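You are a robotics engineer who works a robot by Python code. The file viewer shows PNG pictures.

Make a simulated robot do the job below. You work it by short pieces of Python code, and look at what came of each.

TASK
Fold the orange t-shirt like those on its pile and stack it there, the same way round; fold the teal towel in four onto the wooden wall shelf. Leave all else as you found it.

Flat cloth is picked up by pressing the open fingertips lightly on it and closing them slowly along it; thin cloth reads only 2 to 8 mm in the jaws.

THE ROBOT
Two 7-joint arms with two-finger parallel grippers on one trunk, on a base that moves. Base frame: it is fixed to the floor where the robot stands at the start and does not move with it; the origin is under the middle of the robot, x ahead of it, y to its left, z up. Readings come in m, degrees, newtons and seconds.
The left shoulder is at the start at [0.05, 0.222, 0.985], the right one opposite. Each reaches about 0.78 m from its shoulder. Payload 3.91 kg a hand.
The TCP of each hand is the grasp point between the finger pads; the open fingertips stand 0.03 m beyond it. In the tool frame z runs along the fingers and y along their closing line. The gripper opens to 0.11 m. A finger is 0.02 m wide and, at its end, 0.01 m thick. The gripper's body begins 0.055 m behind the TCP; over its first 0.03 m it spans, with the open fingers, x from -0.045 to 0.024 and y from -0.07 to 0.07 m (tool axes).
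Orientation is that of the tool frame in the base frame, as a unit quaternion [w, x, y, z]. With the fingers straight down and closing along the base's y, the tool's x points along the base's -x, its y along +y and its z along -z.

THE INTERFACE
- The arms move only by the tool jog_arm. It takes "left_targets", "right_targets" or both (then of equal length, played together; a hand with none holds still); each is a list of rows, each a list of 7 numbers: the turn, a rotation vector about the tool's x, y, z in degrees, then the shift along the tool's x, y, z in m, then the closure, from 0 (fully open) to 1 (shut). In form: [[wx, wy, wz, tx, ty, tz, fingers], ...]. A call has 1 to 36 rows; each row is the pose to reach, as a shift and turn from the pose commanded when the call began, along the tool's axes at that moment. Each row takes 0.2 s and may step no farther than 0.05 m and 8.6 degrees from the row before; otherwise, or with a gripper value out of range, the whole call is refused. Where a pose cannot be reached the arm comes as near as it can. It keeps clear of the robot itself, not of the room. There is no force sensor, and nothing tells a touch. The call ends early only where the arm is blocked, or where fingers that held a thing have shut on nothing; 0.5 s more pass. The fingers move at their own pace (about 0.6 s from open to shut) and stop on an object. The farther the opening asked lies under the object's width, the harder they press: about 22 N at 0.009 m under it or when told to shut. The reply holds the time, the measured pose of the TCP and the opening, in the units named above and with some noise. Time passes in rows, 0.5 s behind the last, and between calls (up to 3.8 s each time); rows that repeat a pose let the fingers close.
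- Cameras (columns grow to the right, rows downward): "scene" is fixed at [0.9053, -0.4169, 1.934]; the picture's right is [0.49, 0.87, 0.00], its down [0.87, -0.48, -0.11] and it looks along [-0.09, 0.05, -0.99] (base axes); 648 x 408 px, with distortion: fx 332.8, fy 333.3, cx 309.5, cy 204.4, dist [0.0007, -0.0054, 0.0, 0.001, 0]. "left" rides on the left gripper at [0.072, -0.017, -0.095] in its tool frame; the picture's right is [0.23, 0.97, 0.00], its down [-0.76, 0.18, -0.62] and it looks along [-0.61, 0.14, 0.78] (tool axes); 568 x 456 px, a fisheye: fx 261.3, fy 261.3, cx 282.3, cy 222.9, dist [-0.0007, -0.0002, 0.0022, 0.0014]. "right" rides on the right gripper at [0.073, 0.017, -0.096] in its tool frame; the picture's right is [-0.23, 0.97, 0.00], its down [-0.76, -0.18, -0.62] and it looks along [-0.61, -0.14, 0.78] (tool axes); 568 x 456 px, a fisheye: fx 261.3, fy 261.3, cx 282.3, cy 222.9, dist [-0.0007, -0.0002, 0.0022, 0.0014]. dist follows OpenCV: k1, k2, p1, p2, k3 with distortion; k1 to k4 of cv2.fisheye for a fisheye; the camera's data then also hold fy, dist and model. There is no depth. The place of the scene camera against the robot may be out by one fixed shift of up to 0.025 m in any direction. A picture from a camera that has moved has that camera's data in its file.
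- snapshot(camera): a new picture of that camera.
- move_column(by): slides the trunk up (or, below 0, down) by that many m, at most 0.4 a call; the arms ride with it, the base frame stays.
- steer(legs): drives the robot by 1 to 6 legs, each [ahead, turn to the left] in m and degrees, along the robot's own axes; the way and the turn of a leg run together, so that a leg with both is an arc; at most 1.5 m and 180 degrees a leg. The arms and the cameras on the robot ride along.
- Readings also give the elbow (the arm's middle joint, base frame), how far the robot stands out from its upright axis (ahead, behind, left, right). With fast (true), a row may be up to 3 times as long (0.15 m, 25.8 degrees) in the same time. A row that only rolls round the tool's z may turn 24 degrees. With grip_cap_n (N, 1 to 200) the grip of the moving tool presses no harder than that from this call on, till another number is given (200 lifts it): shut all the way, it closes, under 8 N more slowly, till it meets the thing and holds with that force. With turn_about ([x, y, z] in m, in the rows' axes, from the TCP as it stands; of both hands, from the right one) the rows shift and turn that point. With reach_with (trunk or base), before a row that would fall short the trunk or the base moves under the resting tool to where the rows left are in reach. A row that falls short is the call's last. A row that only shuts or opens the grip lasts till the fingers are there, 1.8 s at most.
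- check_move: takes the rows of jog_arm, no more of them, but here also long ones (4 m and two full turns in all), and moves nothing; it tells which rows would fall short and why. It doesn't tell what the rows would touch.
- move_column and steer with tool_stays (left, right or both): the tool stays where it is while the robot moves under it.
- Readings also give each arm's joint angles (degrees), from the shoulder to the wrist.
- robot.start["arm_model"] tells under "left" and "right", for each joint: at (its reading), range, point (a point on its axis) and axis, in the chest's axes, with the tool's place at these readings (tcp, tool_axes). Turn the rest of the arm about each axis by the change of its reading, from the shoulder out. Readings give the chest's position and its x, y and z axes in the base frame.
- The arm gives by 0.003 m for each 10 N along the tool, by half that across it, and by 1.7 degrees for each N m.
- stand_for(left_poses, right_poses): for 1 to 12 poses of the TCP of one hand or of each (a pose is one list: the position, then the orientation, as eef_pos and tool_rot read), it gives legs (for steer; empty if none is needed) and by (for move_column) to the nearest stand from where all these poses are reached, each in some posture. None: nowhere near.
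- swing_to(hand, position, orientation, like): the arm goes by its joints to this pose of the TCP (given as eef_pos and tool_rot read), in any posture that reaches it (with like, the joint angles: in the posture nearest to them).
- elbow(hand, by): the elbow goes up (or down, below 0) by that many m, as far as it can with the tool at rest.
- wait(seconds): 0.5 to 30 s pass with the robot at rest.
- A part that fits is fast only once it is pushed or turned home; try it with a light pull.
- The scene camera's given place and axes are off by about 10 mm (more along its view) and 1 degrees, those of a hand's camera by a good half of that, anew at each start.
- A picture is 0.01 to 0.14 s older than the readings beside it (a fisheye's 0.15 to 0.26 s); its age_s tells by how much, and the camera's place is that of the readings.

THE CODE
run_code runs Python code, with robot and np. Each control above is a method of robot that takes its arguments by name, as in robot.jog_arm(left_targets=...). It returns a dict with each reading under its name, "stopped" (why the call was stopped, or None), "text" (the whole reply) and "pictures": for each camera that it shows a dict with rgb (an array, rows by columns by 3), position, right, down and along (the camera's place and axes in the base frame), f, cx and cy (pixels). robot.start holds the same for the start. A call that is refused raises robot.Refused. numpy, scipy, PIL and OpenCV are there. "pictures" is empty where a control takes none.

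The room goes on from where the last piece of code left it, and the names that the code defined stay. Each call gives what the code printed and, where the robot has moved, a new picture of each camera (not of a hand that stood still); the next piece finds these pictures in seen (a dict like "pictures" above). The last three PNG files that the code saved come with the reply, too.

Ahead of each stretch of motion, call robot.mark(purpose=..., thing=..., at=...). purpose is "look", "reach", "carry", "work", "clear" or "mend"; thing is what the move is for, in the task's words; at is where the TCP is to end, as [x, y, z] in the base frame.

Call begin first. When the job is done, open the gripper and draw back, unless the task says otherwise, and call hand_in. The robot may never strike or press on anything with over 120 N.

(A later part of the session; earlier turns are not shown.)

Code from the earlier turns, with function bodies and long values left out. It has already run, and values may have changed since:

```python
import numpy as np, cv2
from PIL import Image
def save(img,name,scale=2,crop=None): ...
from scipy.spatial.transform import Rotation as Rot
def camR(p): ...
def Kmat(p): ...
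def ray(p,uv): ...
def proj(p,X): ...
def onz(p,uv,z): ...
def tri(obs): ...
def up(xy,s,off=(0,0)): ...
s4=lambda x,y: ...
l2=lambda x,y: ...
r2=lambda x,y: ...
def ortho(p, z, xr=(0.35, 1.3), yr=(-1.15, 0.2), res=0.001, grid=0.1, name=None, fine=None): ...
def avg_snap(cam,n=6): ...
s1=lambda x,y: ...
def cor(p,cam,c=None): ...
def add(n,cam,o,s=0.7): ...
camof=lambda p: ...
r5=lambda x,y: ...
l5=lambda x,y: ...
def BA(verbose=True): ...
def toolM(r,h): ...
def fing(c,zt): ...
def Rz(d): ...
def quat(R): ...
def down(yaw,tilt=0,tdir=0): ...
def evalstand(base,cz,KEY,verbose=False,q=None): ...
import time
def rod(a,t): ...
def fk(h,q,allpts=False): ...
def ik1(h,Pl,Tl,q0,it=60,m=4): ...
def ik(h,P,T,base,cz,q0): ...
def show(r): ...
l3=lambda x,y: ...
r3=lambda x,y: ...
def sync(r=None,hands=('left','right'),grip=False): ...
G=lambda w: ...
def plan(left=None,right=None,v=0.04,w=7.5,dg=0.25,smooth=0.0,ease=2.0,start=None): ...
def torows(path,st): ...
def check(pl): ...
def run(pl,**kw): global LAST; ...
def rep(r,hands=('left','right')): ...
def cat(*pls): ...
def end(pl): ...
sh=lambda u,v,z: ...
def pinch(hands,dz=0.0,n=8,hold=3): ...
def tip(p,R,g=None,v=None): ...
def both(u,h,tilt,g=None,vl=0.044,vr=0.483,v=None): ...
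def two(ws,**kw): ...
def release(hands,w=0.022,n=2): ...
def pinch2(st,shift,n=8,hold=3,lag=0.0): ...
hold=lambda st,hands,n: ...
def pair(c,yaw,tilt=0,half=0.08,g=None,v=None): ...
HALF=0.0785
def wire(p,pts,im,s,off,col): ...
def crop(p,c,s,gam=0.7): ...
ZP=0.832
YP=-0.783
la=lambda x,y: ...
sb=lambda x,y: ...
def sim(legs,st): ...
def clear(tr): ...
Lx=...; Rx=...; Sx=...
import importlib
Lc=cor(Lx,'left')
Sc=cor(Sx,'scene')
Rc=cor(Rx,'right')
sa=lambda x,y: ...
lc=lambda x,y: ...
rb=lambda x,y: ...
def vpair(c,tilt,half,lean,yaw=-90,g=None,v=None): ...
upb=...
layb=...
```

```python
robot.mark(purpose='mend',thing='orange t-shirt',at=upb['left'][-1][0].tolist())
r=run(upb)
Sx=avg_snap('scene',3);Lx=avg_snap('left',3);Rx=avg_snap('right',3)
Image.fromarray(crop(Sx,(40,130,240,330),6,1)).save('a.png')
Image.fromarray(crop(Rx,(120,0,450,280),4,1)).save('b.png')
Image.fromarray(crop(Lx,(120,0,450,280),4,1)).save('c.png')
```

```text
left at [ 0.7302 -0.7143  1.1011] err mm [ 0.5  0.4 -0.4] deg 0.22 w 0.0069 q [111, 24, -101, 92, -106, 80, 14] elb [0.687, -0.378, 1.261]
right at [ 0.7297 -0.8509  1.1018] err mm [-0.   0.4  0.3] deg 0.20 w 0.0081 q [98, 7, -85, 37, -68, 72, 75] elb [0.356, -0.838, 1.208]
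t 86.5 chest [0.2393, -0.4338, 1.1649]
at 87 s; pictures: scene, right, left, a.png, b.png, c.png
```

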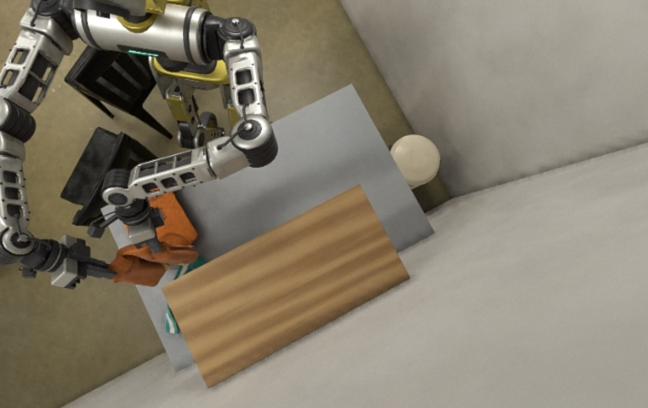

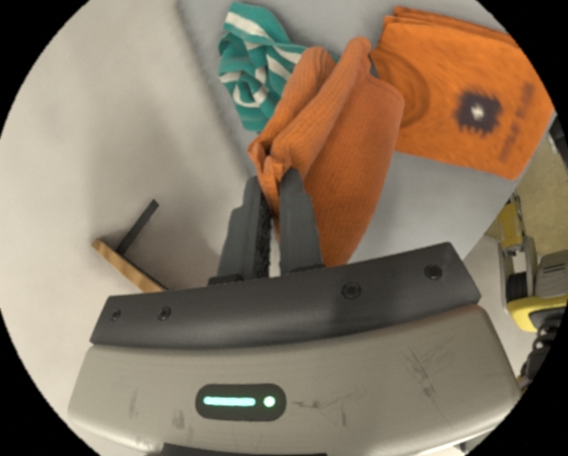

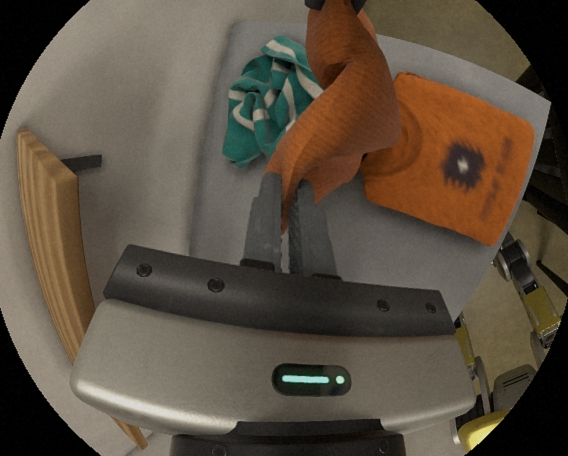

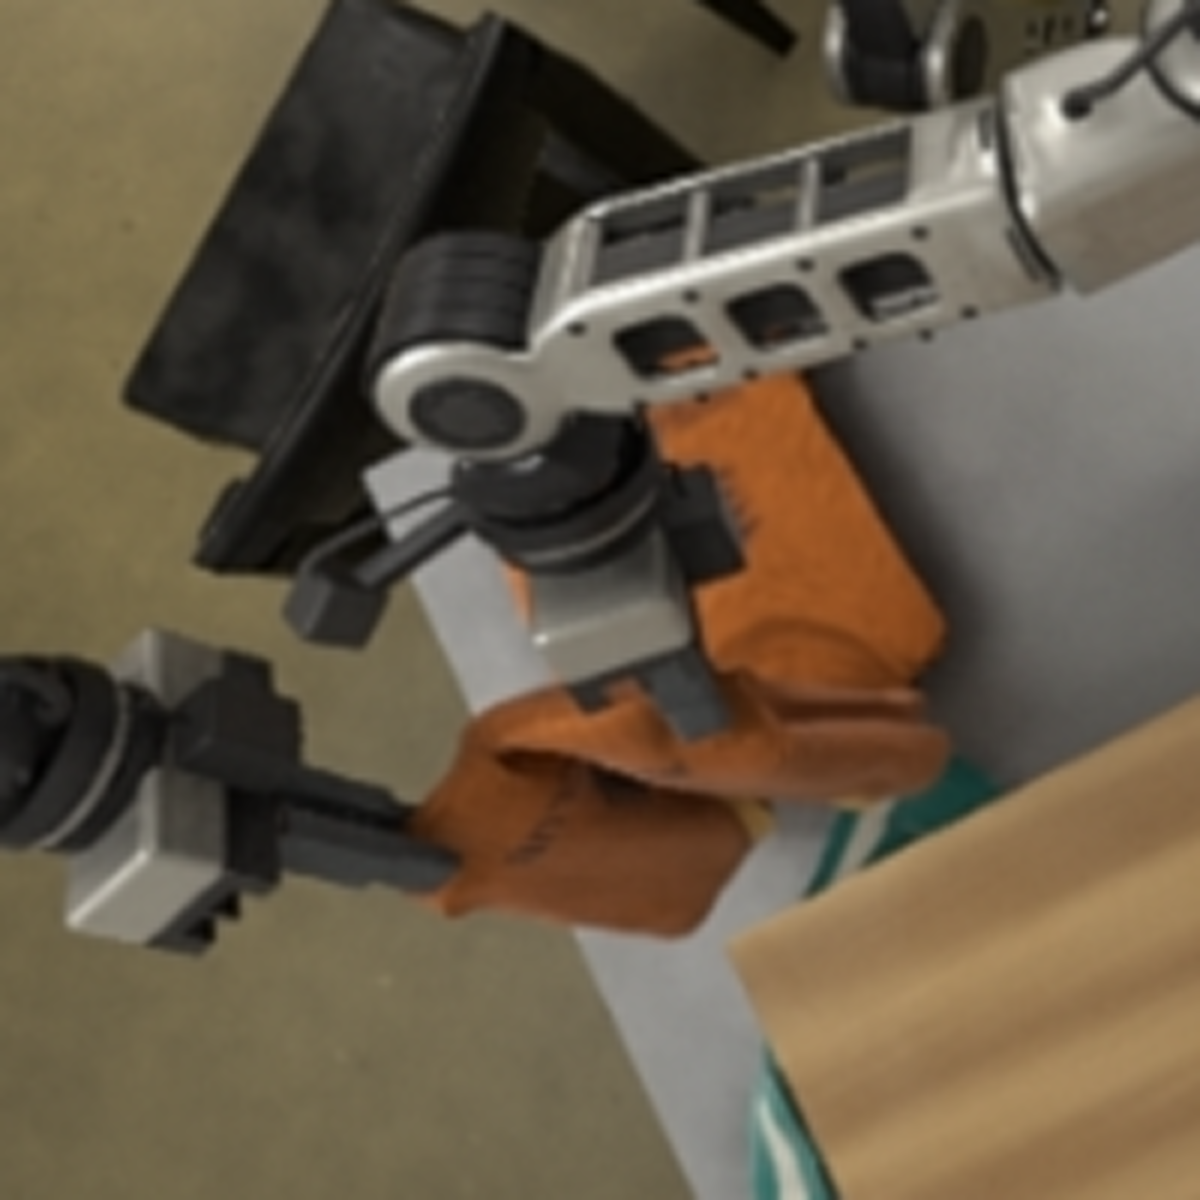

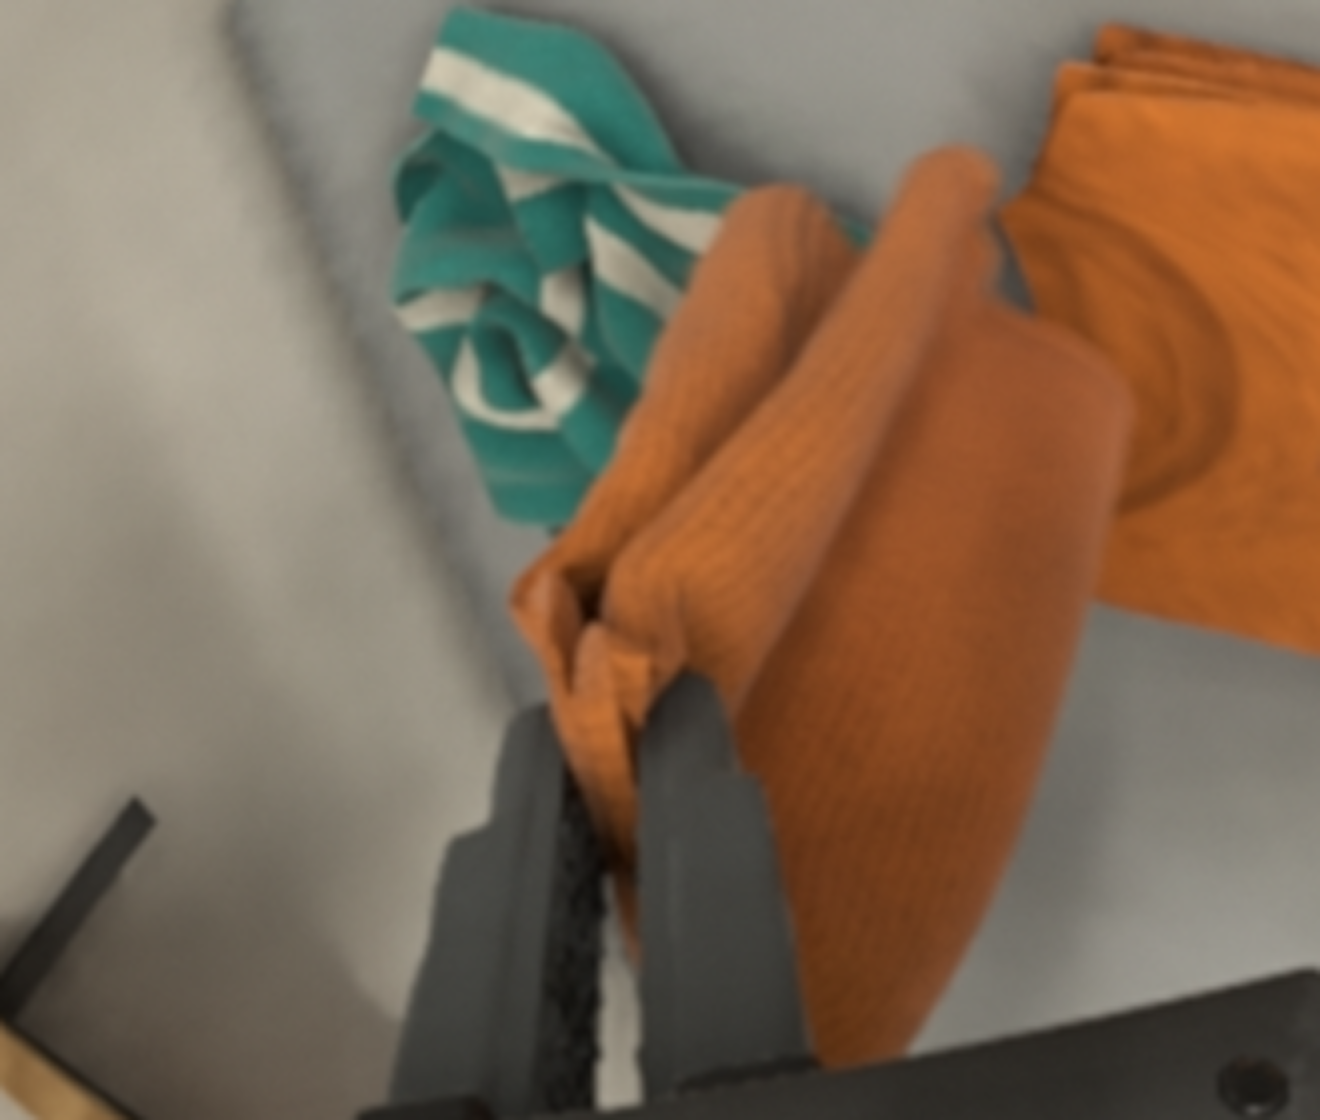

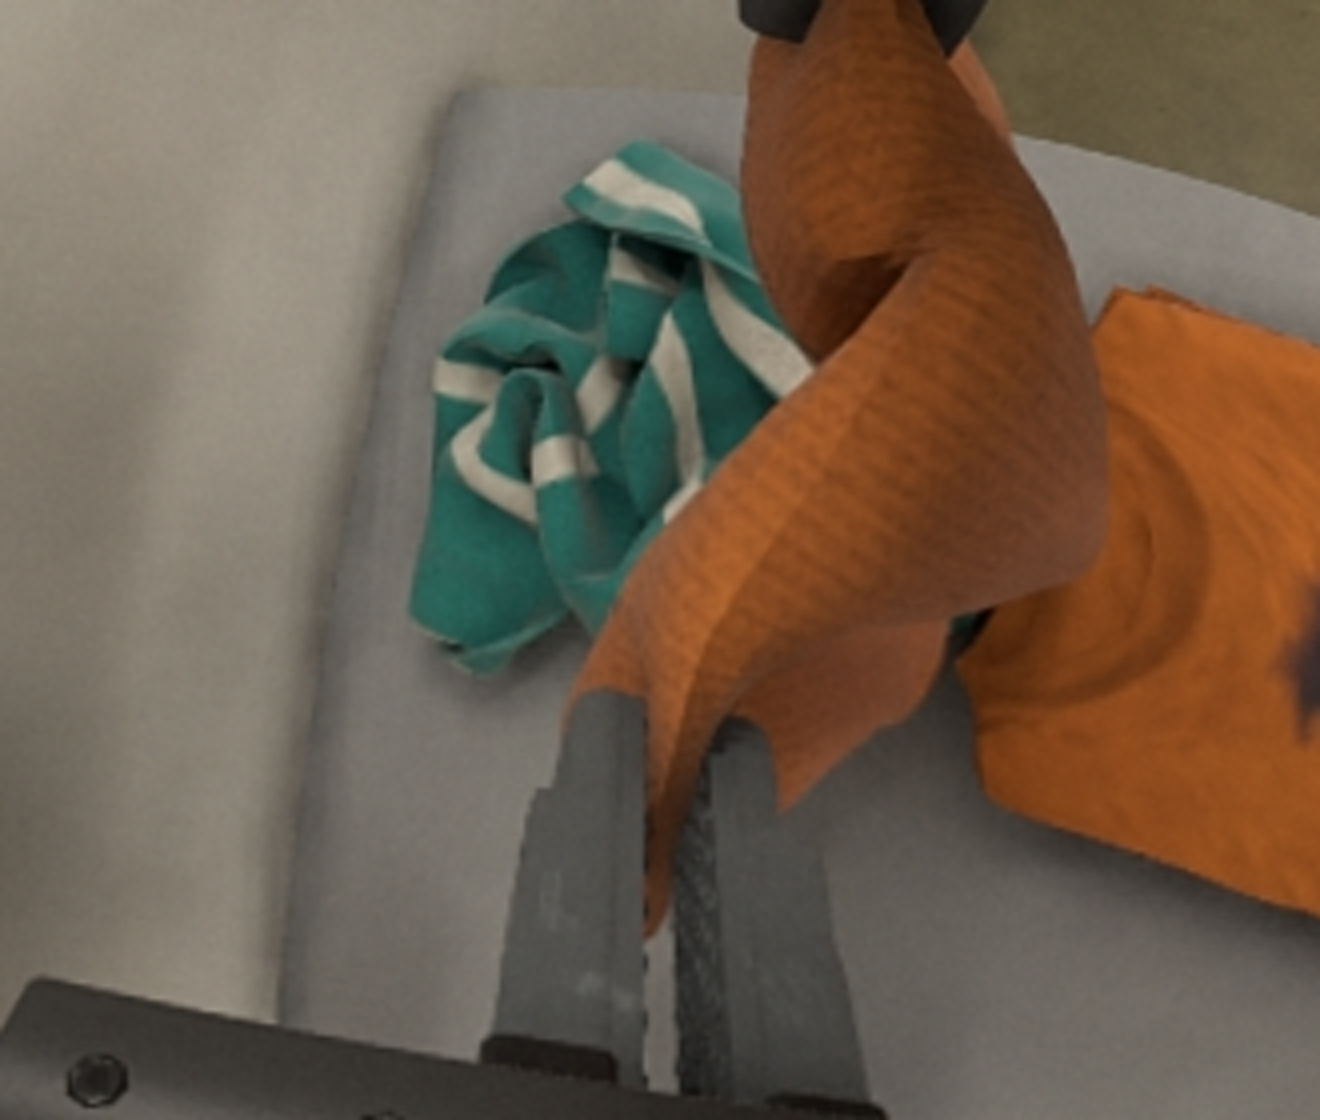

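```python
layb=two([vpair((0.762,YP,ZP+0.205),34,0.060,16),vpair((0.722,YP,ZP+0.178),36,0.060,16),vpair((0.63,YP,ZP+0.115),42,0.061,15),vpair((0.578,YP,ZP+0.06),48,0.068,10),vpair((0.535,YP,ZP+0.028),52,HALF,0)],v=0.018,w=4,smooth=0.7)
c=check(layb)
if 'every row' in c['text']:
    robot.mark(purpose='mend',thing='orange t-shirt',at=layb['left'][-1][0].tolist())
    r=run(layb)
    Sx=avg_snap('scene',3);Lx=avg_snap('left',3);Rx=avg_snap('right',3)
    kw=dict(xr=(0.45,0.8),yr=(-0.95,-0.62),res=0.0004,grid=0.05)
    ortho(cor(Sx,'scene'),0.862,name='a.png',**kw)
    Image.fromarray(crop(Rx,(140,70,420,280),4,0.9)).save('b.png')
    Image.fromarray(crop(Lx,(140,0,480,250),4,0.8)).save('c.png')
```

```text
check 22 rows: every row is in reach
left at [ 0.5116 -0.7042  0.8784] err mm [ 0.2  0.3 -0.1] deg 0.31 w 0.0072 q [86, -18, -119, 89, -121, 107, 60] elb [0.566, -0.55, 1.131]
right at [ 0.512  -0.8618  0.8791] err mm [ 0.6 -0.3  0.6] deg 0.21 w 0.0081 q [62, 60, -89, 113, -144, 26, 129] elb [0.094, -0.922, 1.084]
t 92.4 chest [0.2394, -0.4338, 1.162]
at 93 s; pictures: scene, right, left, a.png, b.png, c.png
```

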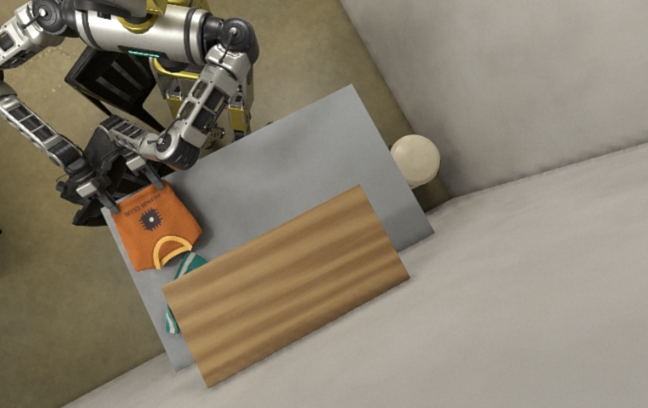

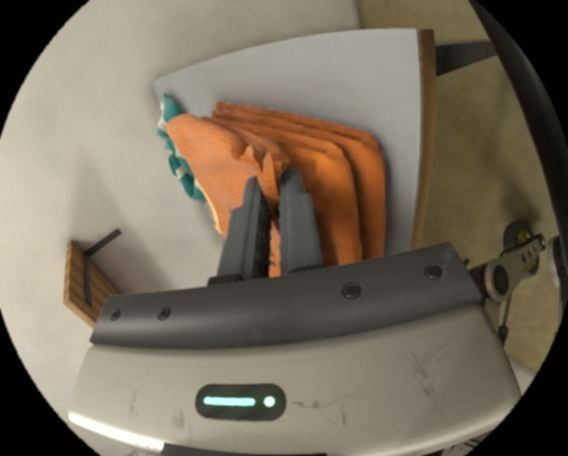

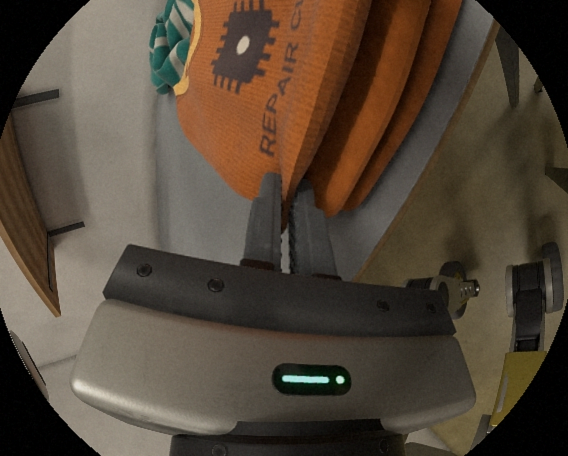

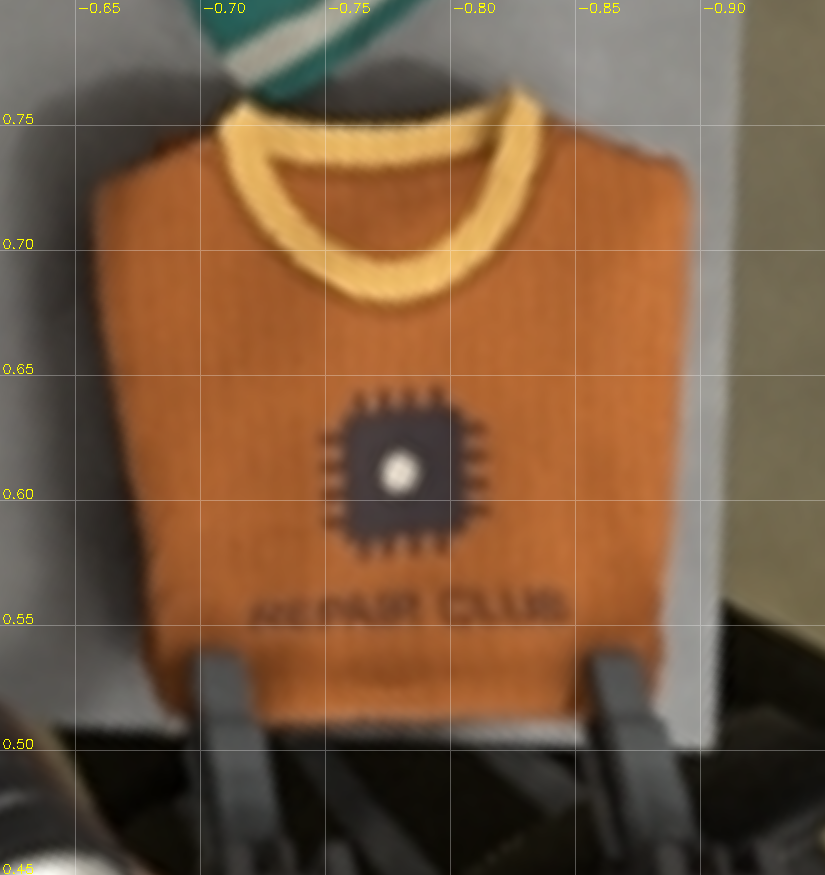

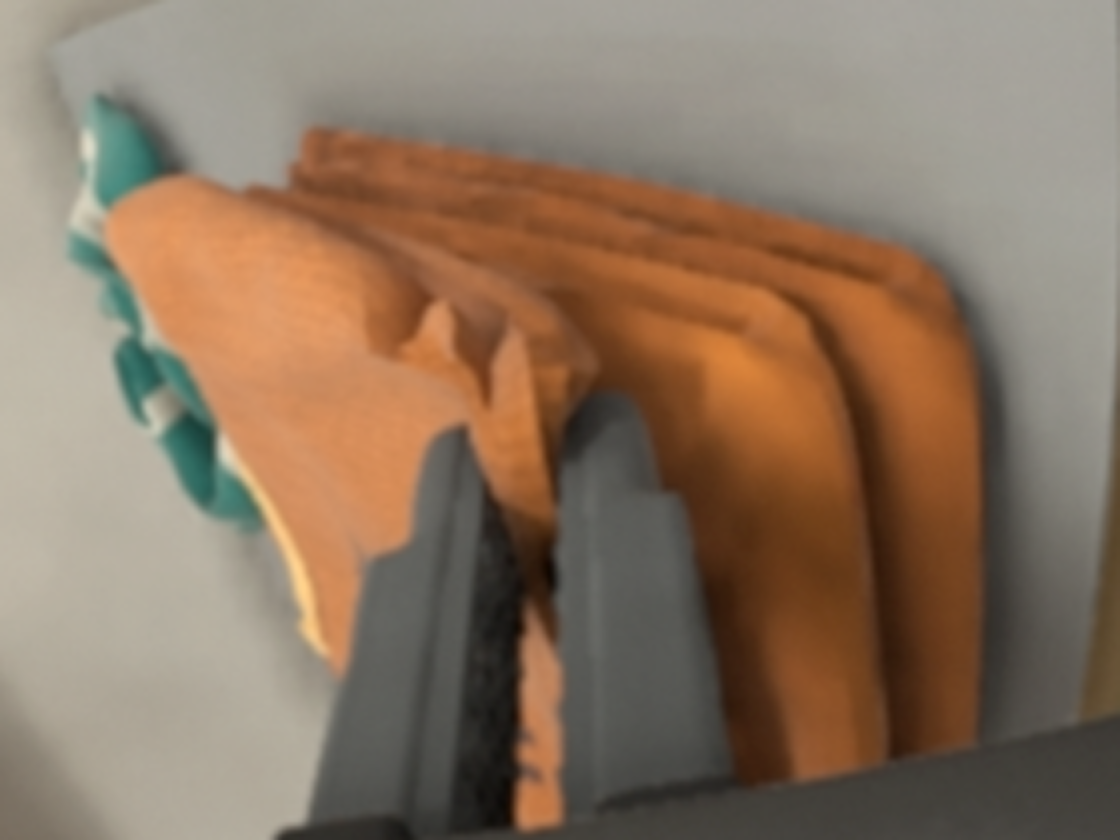

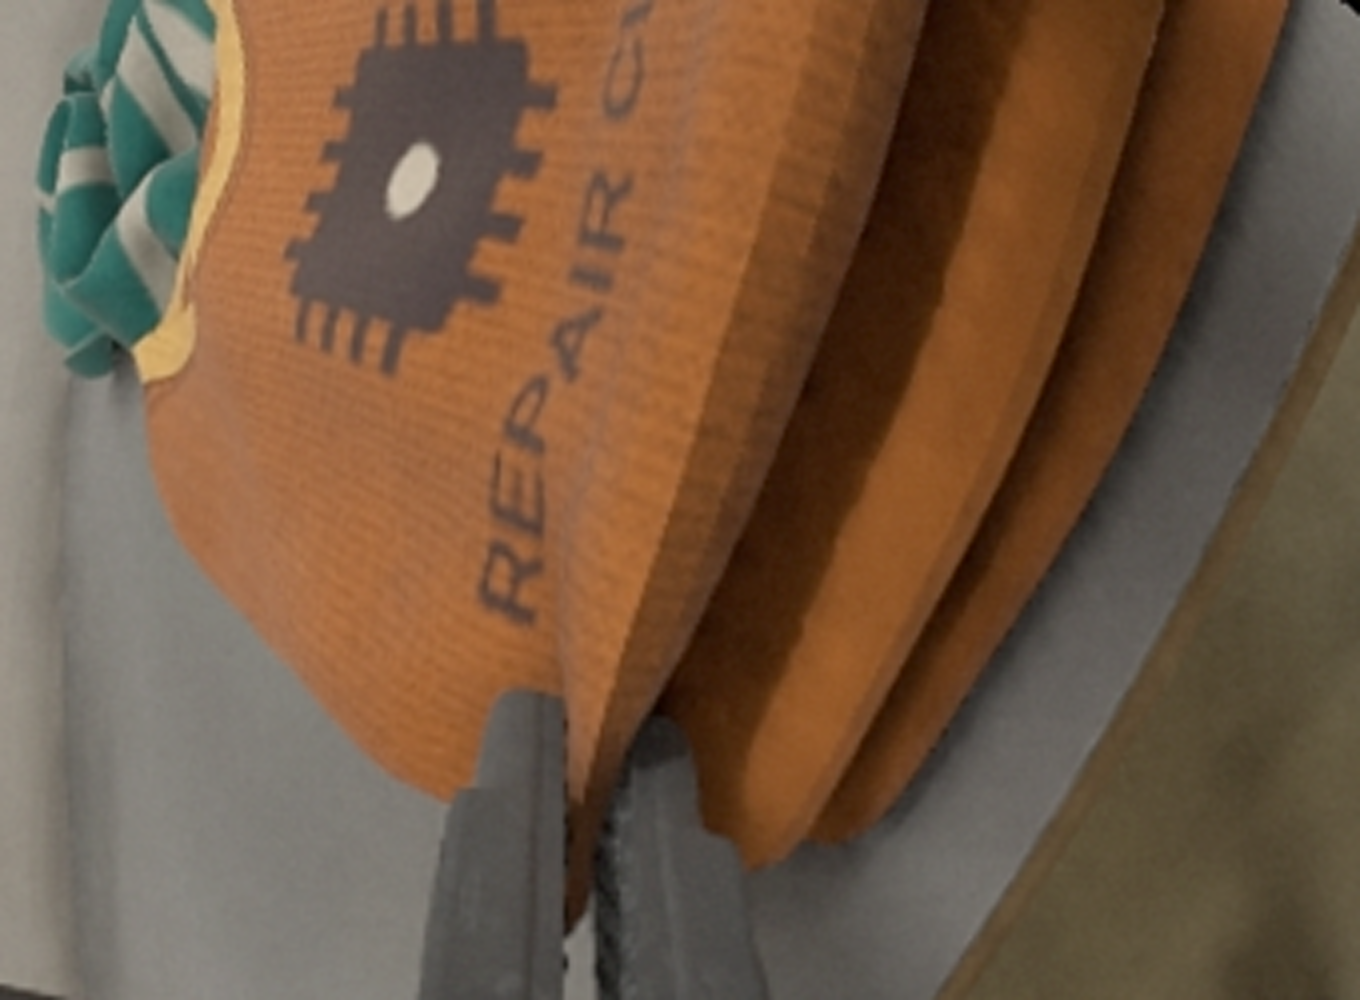

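```python
src='''
import numpy as np
def sim2d(x,fingers,T,mu=0.6,muf=1.0,Lg=0.024,ds=0.005,th=0.0025,base=(-0.093,0.093),snaps=(),dt=1.25e-4,damp=15.):
    N=len(x);v=np.zeros_like(x);x=x.copy();g=9.81;B=g*Lg**3;EA=500.;kn=6e5;kt=4e5
    I,J=np.meshgrid(np.arange(N),np.arange(N-1),indexing='ij');far=(np.abs(I-J-0.5)>2)
    Sp=np.zeros((N,N-1));Sr=np.zeros((8,N));out=[];n=int(T/dt);sn=set(int(s/dt) for s in snaps)
    for it in range(n):
        t=it*dt
        if it%40==0:
            mid=(x[1:]+x[:-1])/2;d2=((x[:,None]-mid[None])**2).sum(-1);ii,jj=np.nonzero((d2<0.0065**2)&far)
        e=x[1:]-x[:-1];l=np.hypot(e[:,0],e[:,1]);u=e/l[:,None];nn=np.stack([-u[:,1],u[:,0]],1)
        a=np.zeros_like(x);a[:,1]=-g
        f=(EA*(l/ds-1)/ds+300*((v[1:]-v[:-1])*u).sum(1))[:,None]*u
        ang=np.arctan2(u[:-1,0]*u[1:,1]-u[:-1,1]*u[1:,0],(u[:-1]*u[1:]).sum(1));M=np.r_[0,B*ang/ds,0]
        f=f-((M[1:]-M[:-1])/l/ds)[:,None]*nn
        a[:-1]+=f;a[1:]-=f
        if len(ii):
            r=x[ii]-x[jj];s=(r*u[jj]).sum(1)/l[jj];sc=np.clip(s,0,1);r=r-sc[:,None]*e[jj];d=np.hypot(r[:,0],r[:,1])+1e-9
            act=(d<th)&(s>-0.15)&(s<1.15);nr=r/d[:,None];tg=np.stack([-nr[:,1],nr[:,0]],1)
            vr=v[ii]-v[jj]*(1-sc[:,None])-v[jj+1]*sc[:,None]
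            fn=np.maximum(0,0.5*kn*(th-d)-200*(vr*nr).sum(1))*act
            q=np.clip(Sp[ii,jj]+0.5*kt*(vr*tg).sum(1)*dt,-mu*fn,mu*fn);Sp[ii,jj]=q
            F=fn[:,None]*nr-q[:,None]*tg
            for k in(0,1): a[:,k]+=np.bincount(ii,F[:,k],N)-np.bincount(jj,F[:,k]*(1-sc),N)-np.bincount(jj+1,F[:,k]*sc,N)
        caps=[(np.array([base[0]+0.01,-0.01]),np.array([base[1]-0.01,-0.01]),0.01,np.zeros(2),mu)]
        for A,Bp,R in fingers(t): caps.append((A,Bp,R,None,muf))
        if it==0: prev=[c[0] for c in caps]
        for k,(A,Bp,R,vv,m) in enumerate(caps):
            vv=(A-prev[k])/dt;prev[k]=A
            ab=Bp-A;s=np.clip((x-A)@ab/(ab@ab),0,1);r=x-A-s[:,None]*ab;d=np.hypot(r[:,0],r[:,1])+1e-9;pen=R+th/2-d
            if pen.max()<0: Sr[k]=0;continue
            nr=r/d[:,None];tg=np.stack([-nr[:,1],nr[:,0]],1);vr=v-vv
            fn=np.maximum(0,kn*pen-400*(vr*nr).sum(1))*(pen>0);Sr[k]=np.clip(Sr[k]+kt*(vr*tg).sum(1)*dt,-m*fn,m*fn)
            a+=fn[:,None]*nr-Sr[k][:,None]*tg
        v+=dt*(a-damp*v);x+=dt*v
        if it in sn: out.append((x.copy(),fingers(t)))
    out.append((x.copy(),fingers(T)))
    return out
def init(hw=0.118,sl=0.135,ds=0.005):
    r=0.008;t=np.linspace(0,np.pi,30)
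    L=np.stack([-hw+r-r*np.sin(t),0.0015+r-r*np.cos(t)],1);R=np.stack([hw-r+r*np.sin(t),0.0015+r+r*np.cos(t)],1)
    P=np.vstack([[(-hw+sl,0.0015)],L,R,[(0.06,0.0015),(0.04,0.0045),(hw-sl,0.0045)]])
    s=np.r_[0,np.cumsum(np.linalg.norm(np.diff(P,axis=0),axis=1))];q=np.arange(0,s[-1],ds)
    return np.stack([np.interp(q,s,P[:,0]),np.interp(q,s,P[:,1])],1)
'''
exec(src)
def draw2d(rows,name):
    W,H,k=440,130,1500;im=np.full((H*len(rows),W*max(len(r[1]) for r in rows),3),255,np.uint8)
    for i,(lab,outs) in enumerate(rows):
        for j,(x,fs) in enumerate(outs):
            f=lambda p:np.stack([W*j+W/2+k*p[...,0],H*i+H-30-k*p[...,1]],-1).round().astype(np.int32)
            cv2.line(im,tuple(f(np.array([-0.093,0])).tolist()),tuple(f(np.array([0.093,0])).tolist()),(150,150,150),2)
            for A,B,R in fs:
                if A[1]<0.06: cv2.line(im,tuple(f(A).tolist()),tuple(f(A+(B-A)*0.7).tolist()),(60,60,200),int(2*R*k))
            cv2.polylines(im,[f(x)],False,(220,100,0),2)
            cv2.putText(im,'%s w=%.3f h=%.3f'%(lab if j==0 else '',np.ptp(x[:,0]),x[:,1].max()),(W*j+4,H*i+H-8),0,0.45,(0,0,0),1)
    Image.fromarray(im).save(name)
t0=time.time()
X0={}
for Lg in(0.02,0.028):
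    X0[Lg]=sim2d(init(),lambda t:[],0.5,Lg=Lg)[-1][0]
print(time.time()-t0)
def fing2(path,ang,R=0.005,sides=(-1,1),delay=0):
    P=np.array(path)
    def f(t):
        o=[]
        for s in sides:
            tt=t-(delay if s==1 else 0)
            A=np.array([s*np.interp(tt,P[:,0],P[:,1]),np.interp(tt,P[:,0],P[:,2])])
            o.append((A,A+0.07*np.array([s*np.sin(np.radians(ang)),np.cos(np.radians(ang))]),R))
        return o
    return f
rows=[]
for Lg in(0.02,0.028):
  for mu in(0.4,0.8):
    rows.append(('vert Lg%.3f mu%.1f'%(Lg,mu),sim2d(X0[Lg],fing2([(0,0.13,0.007),(0.8,0.078,0.007),(1.3,0.09,0.07)],0),1.7,mu=mu,Lg=Lg,snaps=(0.0,0.4,0.8))))
print(time.time()-t0)
draw2d(rows,'sim.png')
```

```text
1.4823002815246582
15.196420431137085
at 93 s; pictures: sim.png
```

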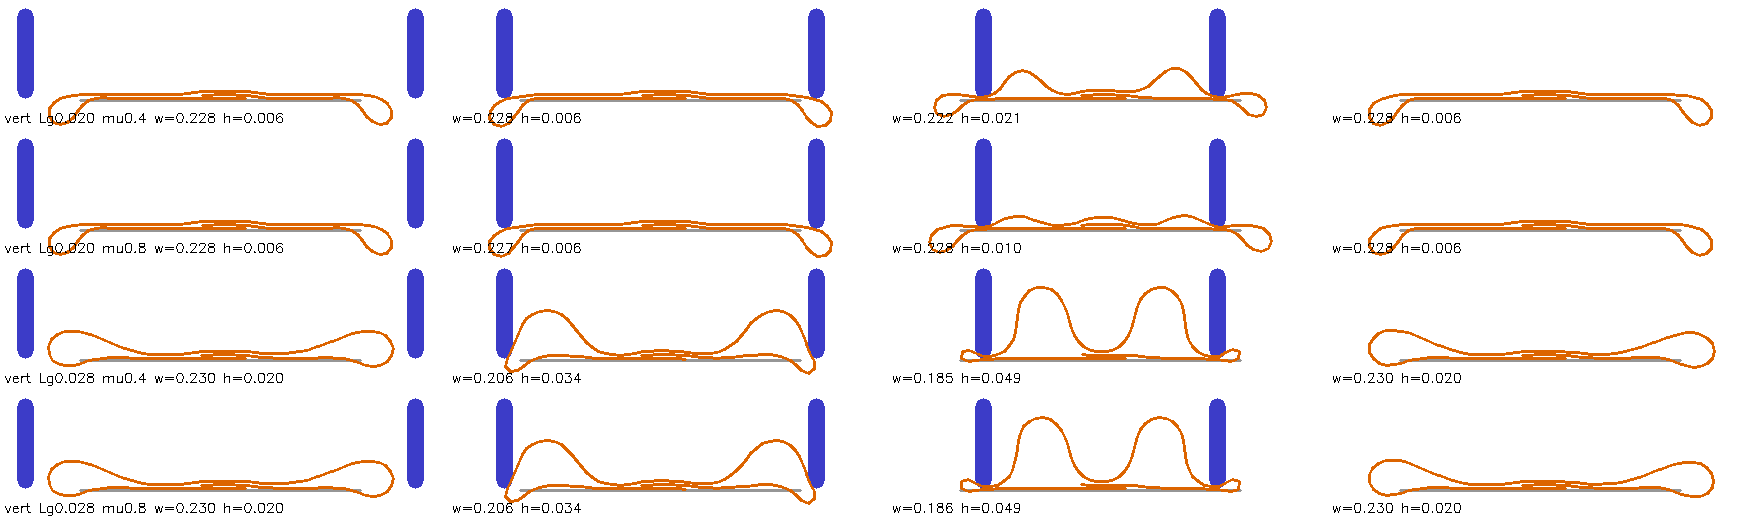

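```python
def grip2(path,R=0.005,sides=(-1,1)):
    "path rows: t,u,z (tips' middle), angle from vertical, gap"
    P=np.array(path,float)
    def f(t):
        o=[];u,z,a,gp=[np.interp(t,P[:,0],P[:,k]) for k in(1,2,3,4)];a=np.radians(a)
        for s in sides:
            ax=np.array([s*np.sin(a),np.cos(a)]);n=np.array([s*np.cos(a),-np.sin(a)]);C=np.array([s*u,z])+ax*R
            for k in(-1,1):
                A=C+k*n*(gp/2+R);o.append((A,A+0.06*ax,R))
        return o
    return f
rows=[];t0=time.time()
for mu in(0.4,0.8):
    Lg=0.028;kw=dict(mu=mu,Lg=Lg)
    rows.append(('under mu%.1f'%mu,sim2d(X0[Lg],fing2([(0,0.13,-0.012),(0.3,0.105,-0.008),(0.5,0.095,0.006),(1.0,0.055,0.009),(1.01,0.055,0.009),(1.6,0.135,0.009)],80),2.0,snaps=(0.5,1.0,1.3),**kw)))
    rows.append(('clamp mu%.1f'%mu,sim2d(X0[Lg],grip2([(0,0.135,0.01,80,0.05),(0.3,0.097,0.008,80,0.05),(0.7,0.097,0.008,80,0.0046),(0.9,0.09,0.013,80,0.0046),(1.5,0.05,0.012,80,0.0046),(1.7,0.05,0.022,80,0.026),(2.2,0.13,0.03,80,0.04)]),2.5,snaps=(0.7,1.5,1.9),**kw)))
    rows.append(('clampV mu%.1f'%mu,sim2d(X0[Lg],grip2([(0,0.135,0.01,80,0.05),(0.3,0.097,0.008,80,0.05),(0.7,0.097,0.008,80,0.0046),(1.0,0.08,0.015,45,0.0046),(1.6,0.045,0.008,20,0.0046),(1.8,0.055,0.012,20,0.026),(2.2,0.08,0.08,20,0.03)]),2.5,snaps=(1.0,1.6,1.9),**kw)))
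print(time.time()-t0)
draw2d(rows,'sim.png')
```

```text
33.26528549194336
at 93 s; pictures: sim.png
```

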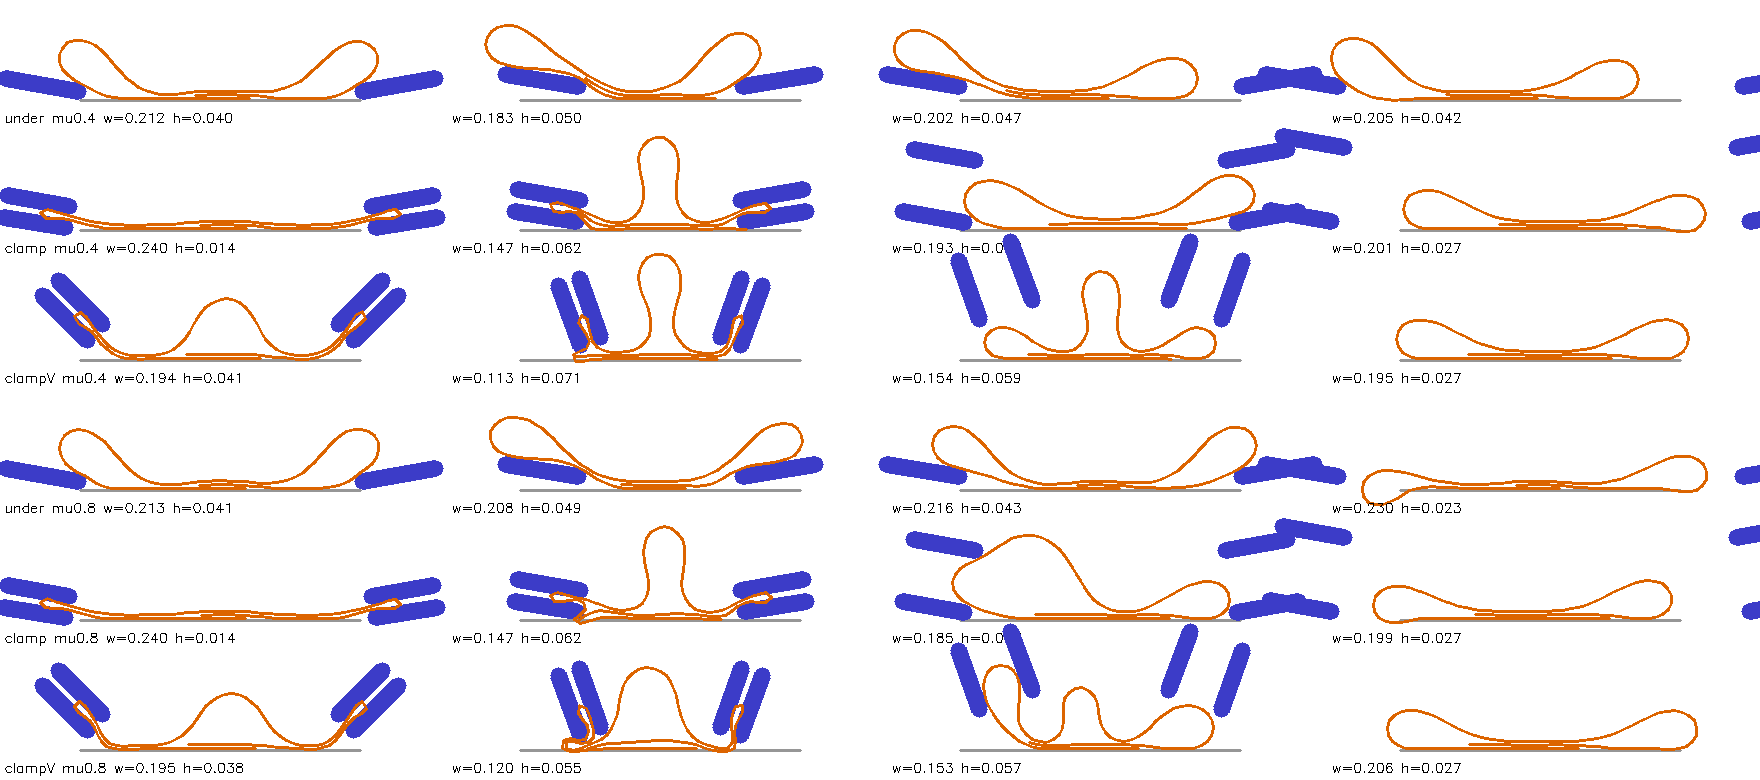

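```python
src2=src.replace('damp=15.):','damp=15.,brk=None):').replace("far=(np.abs(I-J-0.5)>2)","far=(np.abs(I-J-0.5)>2);lk=np.ones(N-1);lk[brk]=0;far[:,brk]=False;hb=lk[1:]*lk[:-1]").replace("M=np.r_[0,B*ang/ds,0]","M=np.r_[0,hb*B*ang/ds,0]").replace("a[:-1]+=f;a[1:]-=f","f=f*lk[:,None];a[:-1]+=f;a[1:]-=f").replace('def sim2d','def sim2').replace('base=(-0.093,0.093)','base=(-0.1,0.1)')
exec(src2)
def hem(hw=0.094,fl=0.082,ds=0.005):
    r=0.007;t=np.linspace(0,np.pi,30)
    L=np.stack([-hw+r-r*np.sin(t),0.0015+r+r*np.cos(t)],1);R=np.stack([hw-r+r*np.sin(t),0.0015+r-r*np.cos(t)],1)
    P=np.vstack([[(-hw+fl,0.005)],L,R,[(hw-fl,0.005)]])
    s=np.r_[0,np.cumsum(np.linalg.norm(np.diff(P,axis=0),axis=1))];q=np.arange(0,s[-1],ds)
    return np.stack([np.interp(q,s,P[:,0]),np.interp(q,s,P[:,1])],1)
hm=hem();BR=len(hm)-1
X2={Lg:sim2(np.vstack([hm,init(0.122)+[0,0.018]]),lambda t:[],0.7,Lg=Lg,brk=BR)[-1][0] for Lg in(0.024,0.029)}
def draw2(rows,name):
    W,H,k=440,140,1500;im=np.full((H*len(rows),W*max(len(r[1]) for r in rows),3),255,np.uint8)
    for i,(lab,outs) in enumerate(rows):
        for j,(x,fs) in enumerate(outs):
            f=lambda p:np.stack([W*j+W/2+k*p[...,0],H*i+H-25-k*p[...,1]],-1).round().astype(np.int32)
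            cv2.line(im,tuple(f(np.array([-0.1,0])).tolist()),tuple(f(np.array([0.1,0])).tolist()),(150,150,150),2)
            for A_,B,R in fs:
                if A_[1]<0.07 and abs(A_[0])<0.14: cv2.line(im,tuple(f(A_).tolist()),tuple(f(A_+(B-A_)*0.5).tolist()),(130,130,230),int(2*R*k))
            cv2.polylines(im,[f(x[BR+1:])],False,(220,100,0),2);cv2.polylines(im,[f(x[:BR+1])],False,(120,50,0),2)
            cv2.putText(im,'%s w=%.3f h=%.3f'%(lab if j==0 else '',np.ptp(x[:,0]),x[:,1].max()),(W*j+4,H*i+H-6),0,0.45,(0,0,0),1)
    Image.fromarray(im).save(name)
def trial(ang,u,z,ang2=None,u2=0.052,z2=0.017,mu=0.6,Lg=0.029,gap=0.05):
    ang2=ang if ang2 is None else ang2;a=np.radians(ang);b=np.radians(ang2)
    P=[(0,u+0.04*np.sin(a),z+0.04*np.cos(a),ang,gap),(0.3,u,z,ang,gap),(0.75,u,z,ang,0.0046),(0.95,u-0.008,max(z,0.02)+0.004,ang,0.0046),(1.5,u2,z2,ang2,0.0046),(1.7,u2+0.003,z2+0.008,ang2,0.026),(2.2,u2+0.08*np.sin(b),z2+0.02+0.08*np.cos(b),ang2,0.035)]
    return ('a%d u%.3f z%.3f'%(ang,u,z),sim2(X2[Lg],grip2(P),2.5,snaps=(0.3,0.75,1.5),mu=mu,Lg=Lg,brk=BR))
t0=time.time()
rows=[trial(20,0.097,0.012),trial(35,0.097,0.012),trial(50,0.097,0.014),trial(65,0.097,0.018,50),trial(50,0.09,0.014),trial(50,0.104,0.014),trial(50,0.097,0.021),trial(50,0.097,0.007)]
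print(time.time()-t0);draw2(rows,'sim.png')
```

```text
65.8981704711914
at 93 s; pictures: sim.png
```

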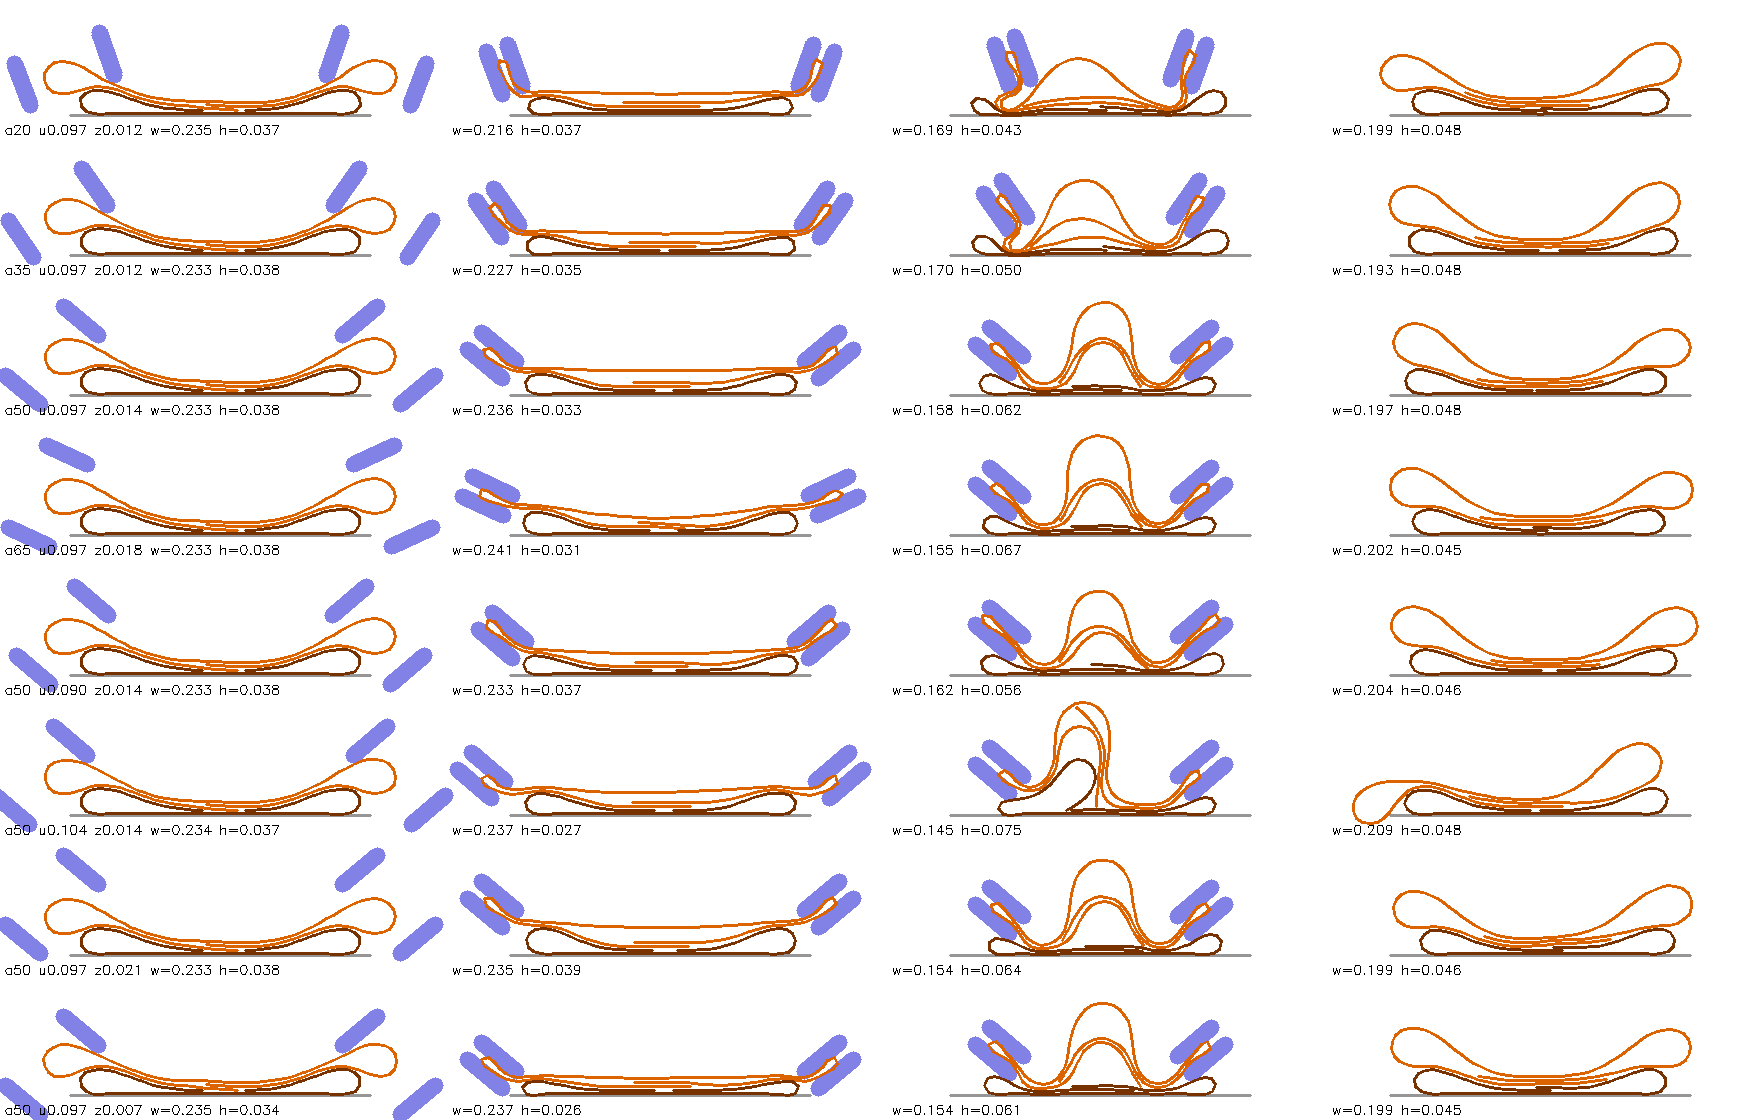

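```python
fin=two([vpair((0.528,YP-0.002,ZP+0.026),51,HALF,0)],v=0.01,ease=1)
rel={h:[(end(fin)[h][0],end(fin)[h][1],G(0.028))]*3 for h in('left','right')}
st=end(rel)
c1=np.array([0.528,YP-0.002,ZP+0.026])+0.04*np.array([-np.sin(np.radians(51)),0,np.cos(np.radians(51))])
out=two([vpair(c1,44,HALF,0,g=G(0.04),v=0.02),(tip((0.52,-0.62,0.98),down(-120,20,-30),G(0.05)),tip((0.52,-0.90,0.98),down(-60,20,0),G(0.05)))],v=0.04,smooth=0.4,start=st,ease=1.5)
pl=cat(fin,rel,out);c=check(pl)
def incl(yaw,ang,tdir,fwd=0):
    return Rot.from_euler('y',-fwd,degrees=True).as_matrix()@down(yaw,ang,tdir)
KEY3=[]
for n,u,z in(('pre',0.125,0.89),('g',0.098,0.843),('in',0.052,0.848)):
    a=tip((0.685,-0.777+u,z),incl(180,35,-90));b=tip((0.685,-0.777-u,z),incl(0,35,90));KEY3.append((n,a[0],a[1],b[0],b[1]))
for legs in([[0.10,12]],[[0.08,14]],[[0.1,18]],[[0.06,18]]):
    tr=sim(legs,(0.2393,-0.4338,-39));print(legs,tr[-1],clear(tr),evalstand(tr[-1],1.164,KEY3))
evalstand(sim([[0.09,15]],(0.2393,-0.4338,-39))[-1],1.164,KEY3,True)
```

```text
check 14 rows: every row is in reach
[[0.1, 12]] [  0.323   -0.4882 -27.    ] [0.061, 0.123] []
[[0.08, 14]] [  0.307   -0.4761 -25.    ] [0.062, 0.122] []
[[0.1, 18]] [  0.3255  -0.4836 -21.    ] [0.062, 0.122] []
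[[0.06, 18]] [  0.291   -0.4637 -21.    ] [0.063, 0.11] []
pre left [ 108.   26. -130.  117. -116.   23.  -49.] 0.0 0.0 elbow [ 0.74 -0.3   1.24]
pre right [  98.   36. -132.   57.  -27.   76.  -25.] 0.0 0.0 elbow [ 0.43 -0.95  1.19]
g left [  98.   21. -128.  109. -124.   24.  -45.] 0.0 0.0 elbow [ 0.75 -0.33  1.19]
g right [  94.   35. -132.   60.  -27.   69.  -25.] 0.0 0.0 elbow [ 0.44 -0.95  1.17]
in left [  99.   12. -128.  101. -115.   22.  -48.] 0.0 0.0 elbow [ 0.74 -0.37  1.2 ]
in right [  97.   34. -133.   70.  -28.   61.  -19.] 0.0 0.0 elbow [ 0.44 -0.95  1.18]
at 93 s; pictures: scene
```

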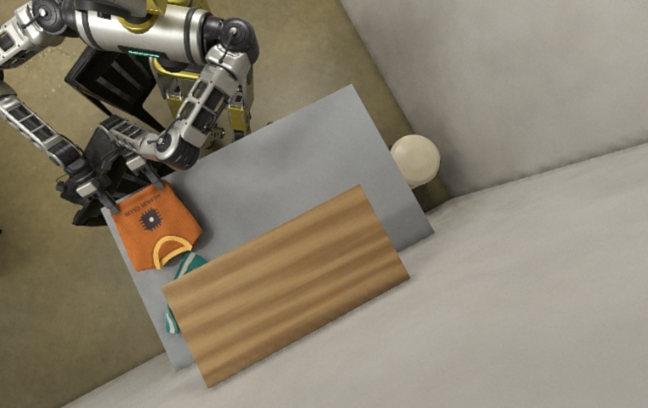

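```python
robot.mark(purpose='clear',thing='orange t-shirt',at=pl['left'][-1][0].tolist())
r=run(pl)
Sx=avg_snap('scene',3);Lx=avg_snap('left',3);Rx=avg_snap('right',3)
kw=dict(xr=(0.45,0.8),yr=(-0.95,-0.62),res=0.0006,grid=0.05)
Image.fromarray(np.hstack([ortho(cor(Sx,'scene'),0.858,**kw),ortho(cor(Lx,'left'),0.858,**kw),ortho(cor(Rx,'right'),0.858,**kw)])).save('a.png')
```

```text
left at [ 0.5106 -0.6152  1.0087] err mm [-0.5 -0.3  0.5] deg 0.28 w 0.051 q [105, 18, -97, 128, -98, 89, 29] elb [0.682, -0.411, 1.237]
right at [ 0.5095 -0.9004  1.0086] err mm [-0.2 -0.4  0.4] deg 0.09 w 0.0504 q [96, 51, -94, 101, -90, 71, 72] elb [0.158, -0.935, 1.185]
t 96.1 chest [0.2393, -0.4339, 1.1637]
at 96 s; pictures: scene, right, left, a.png
```

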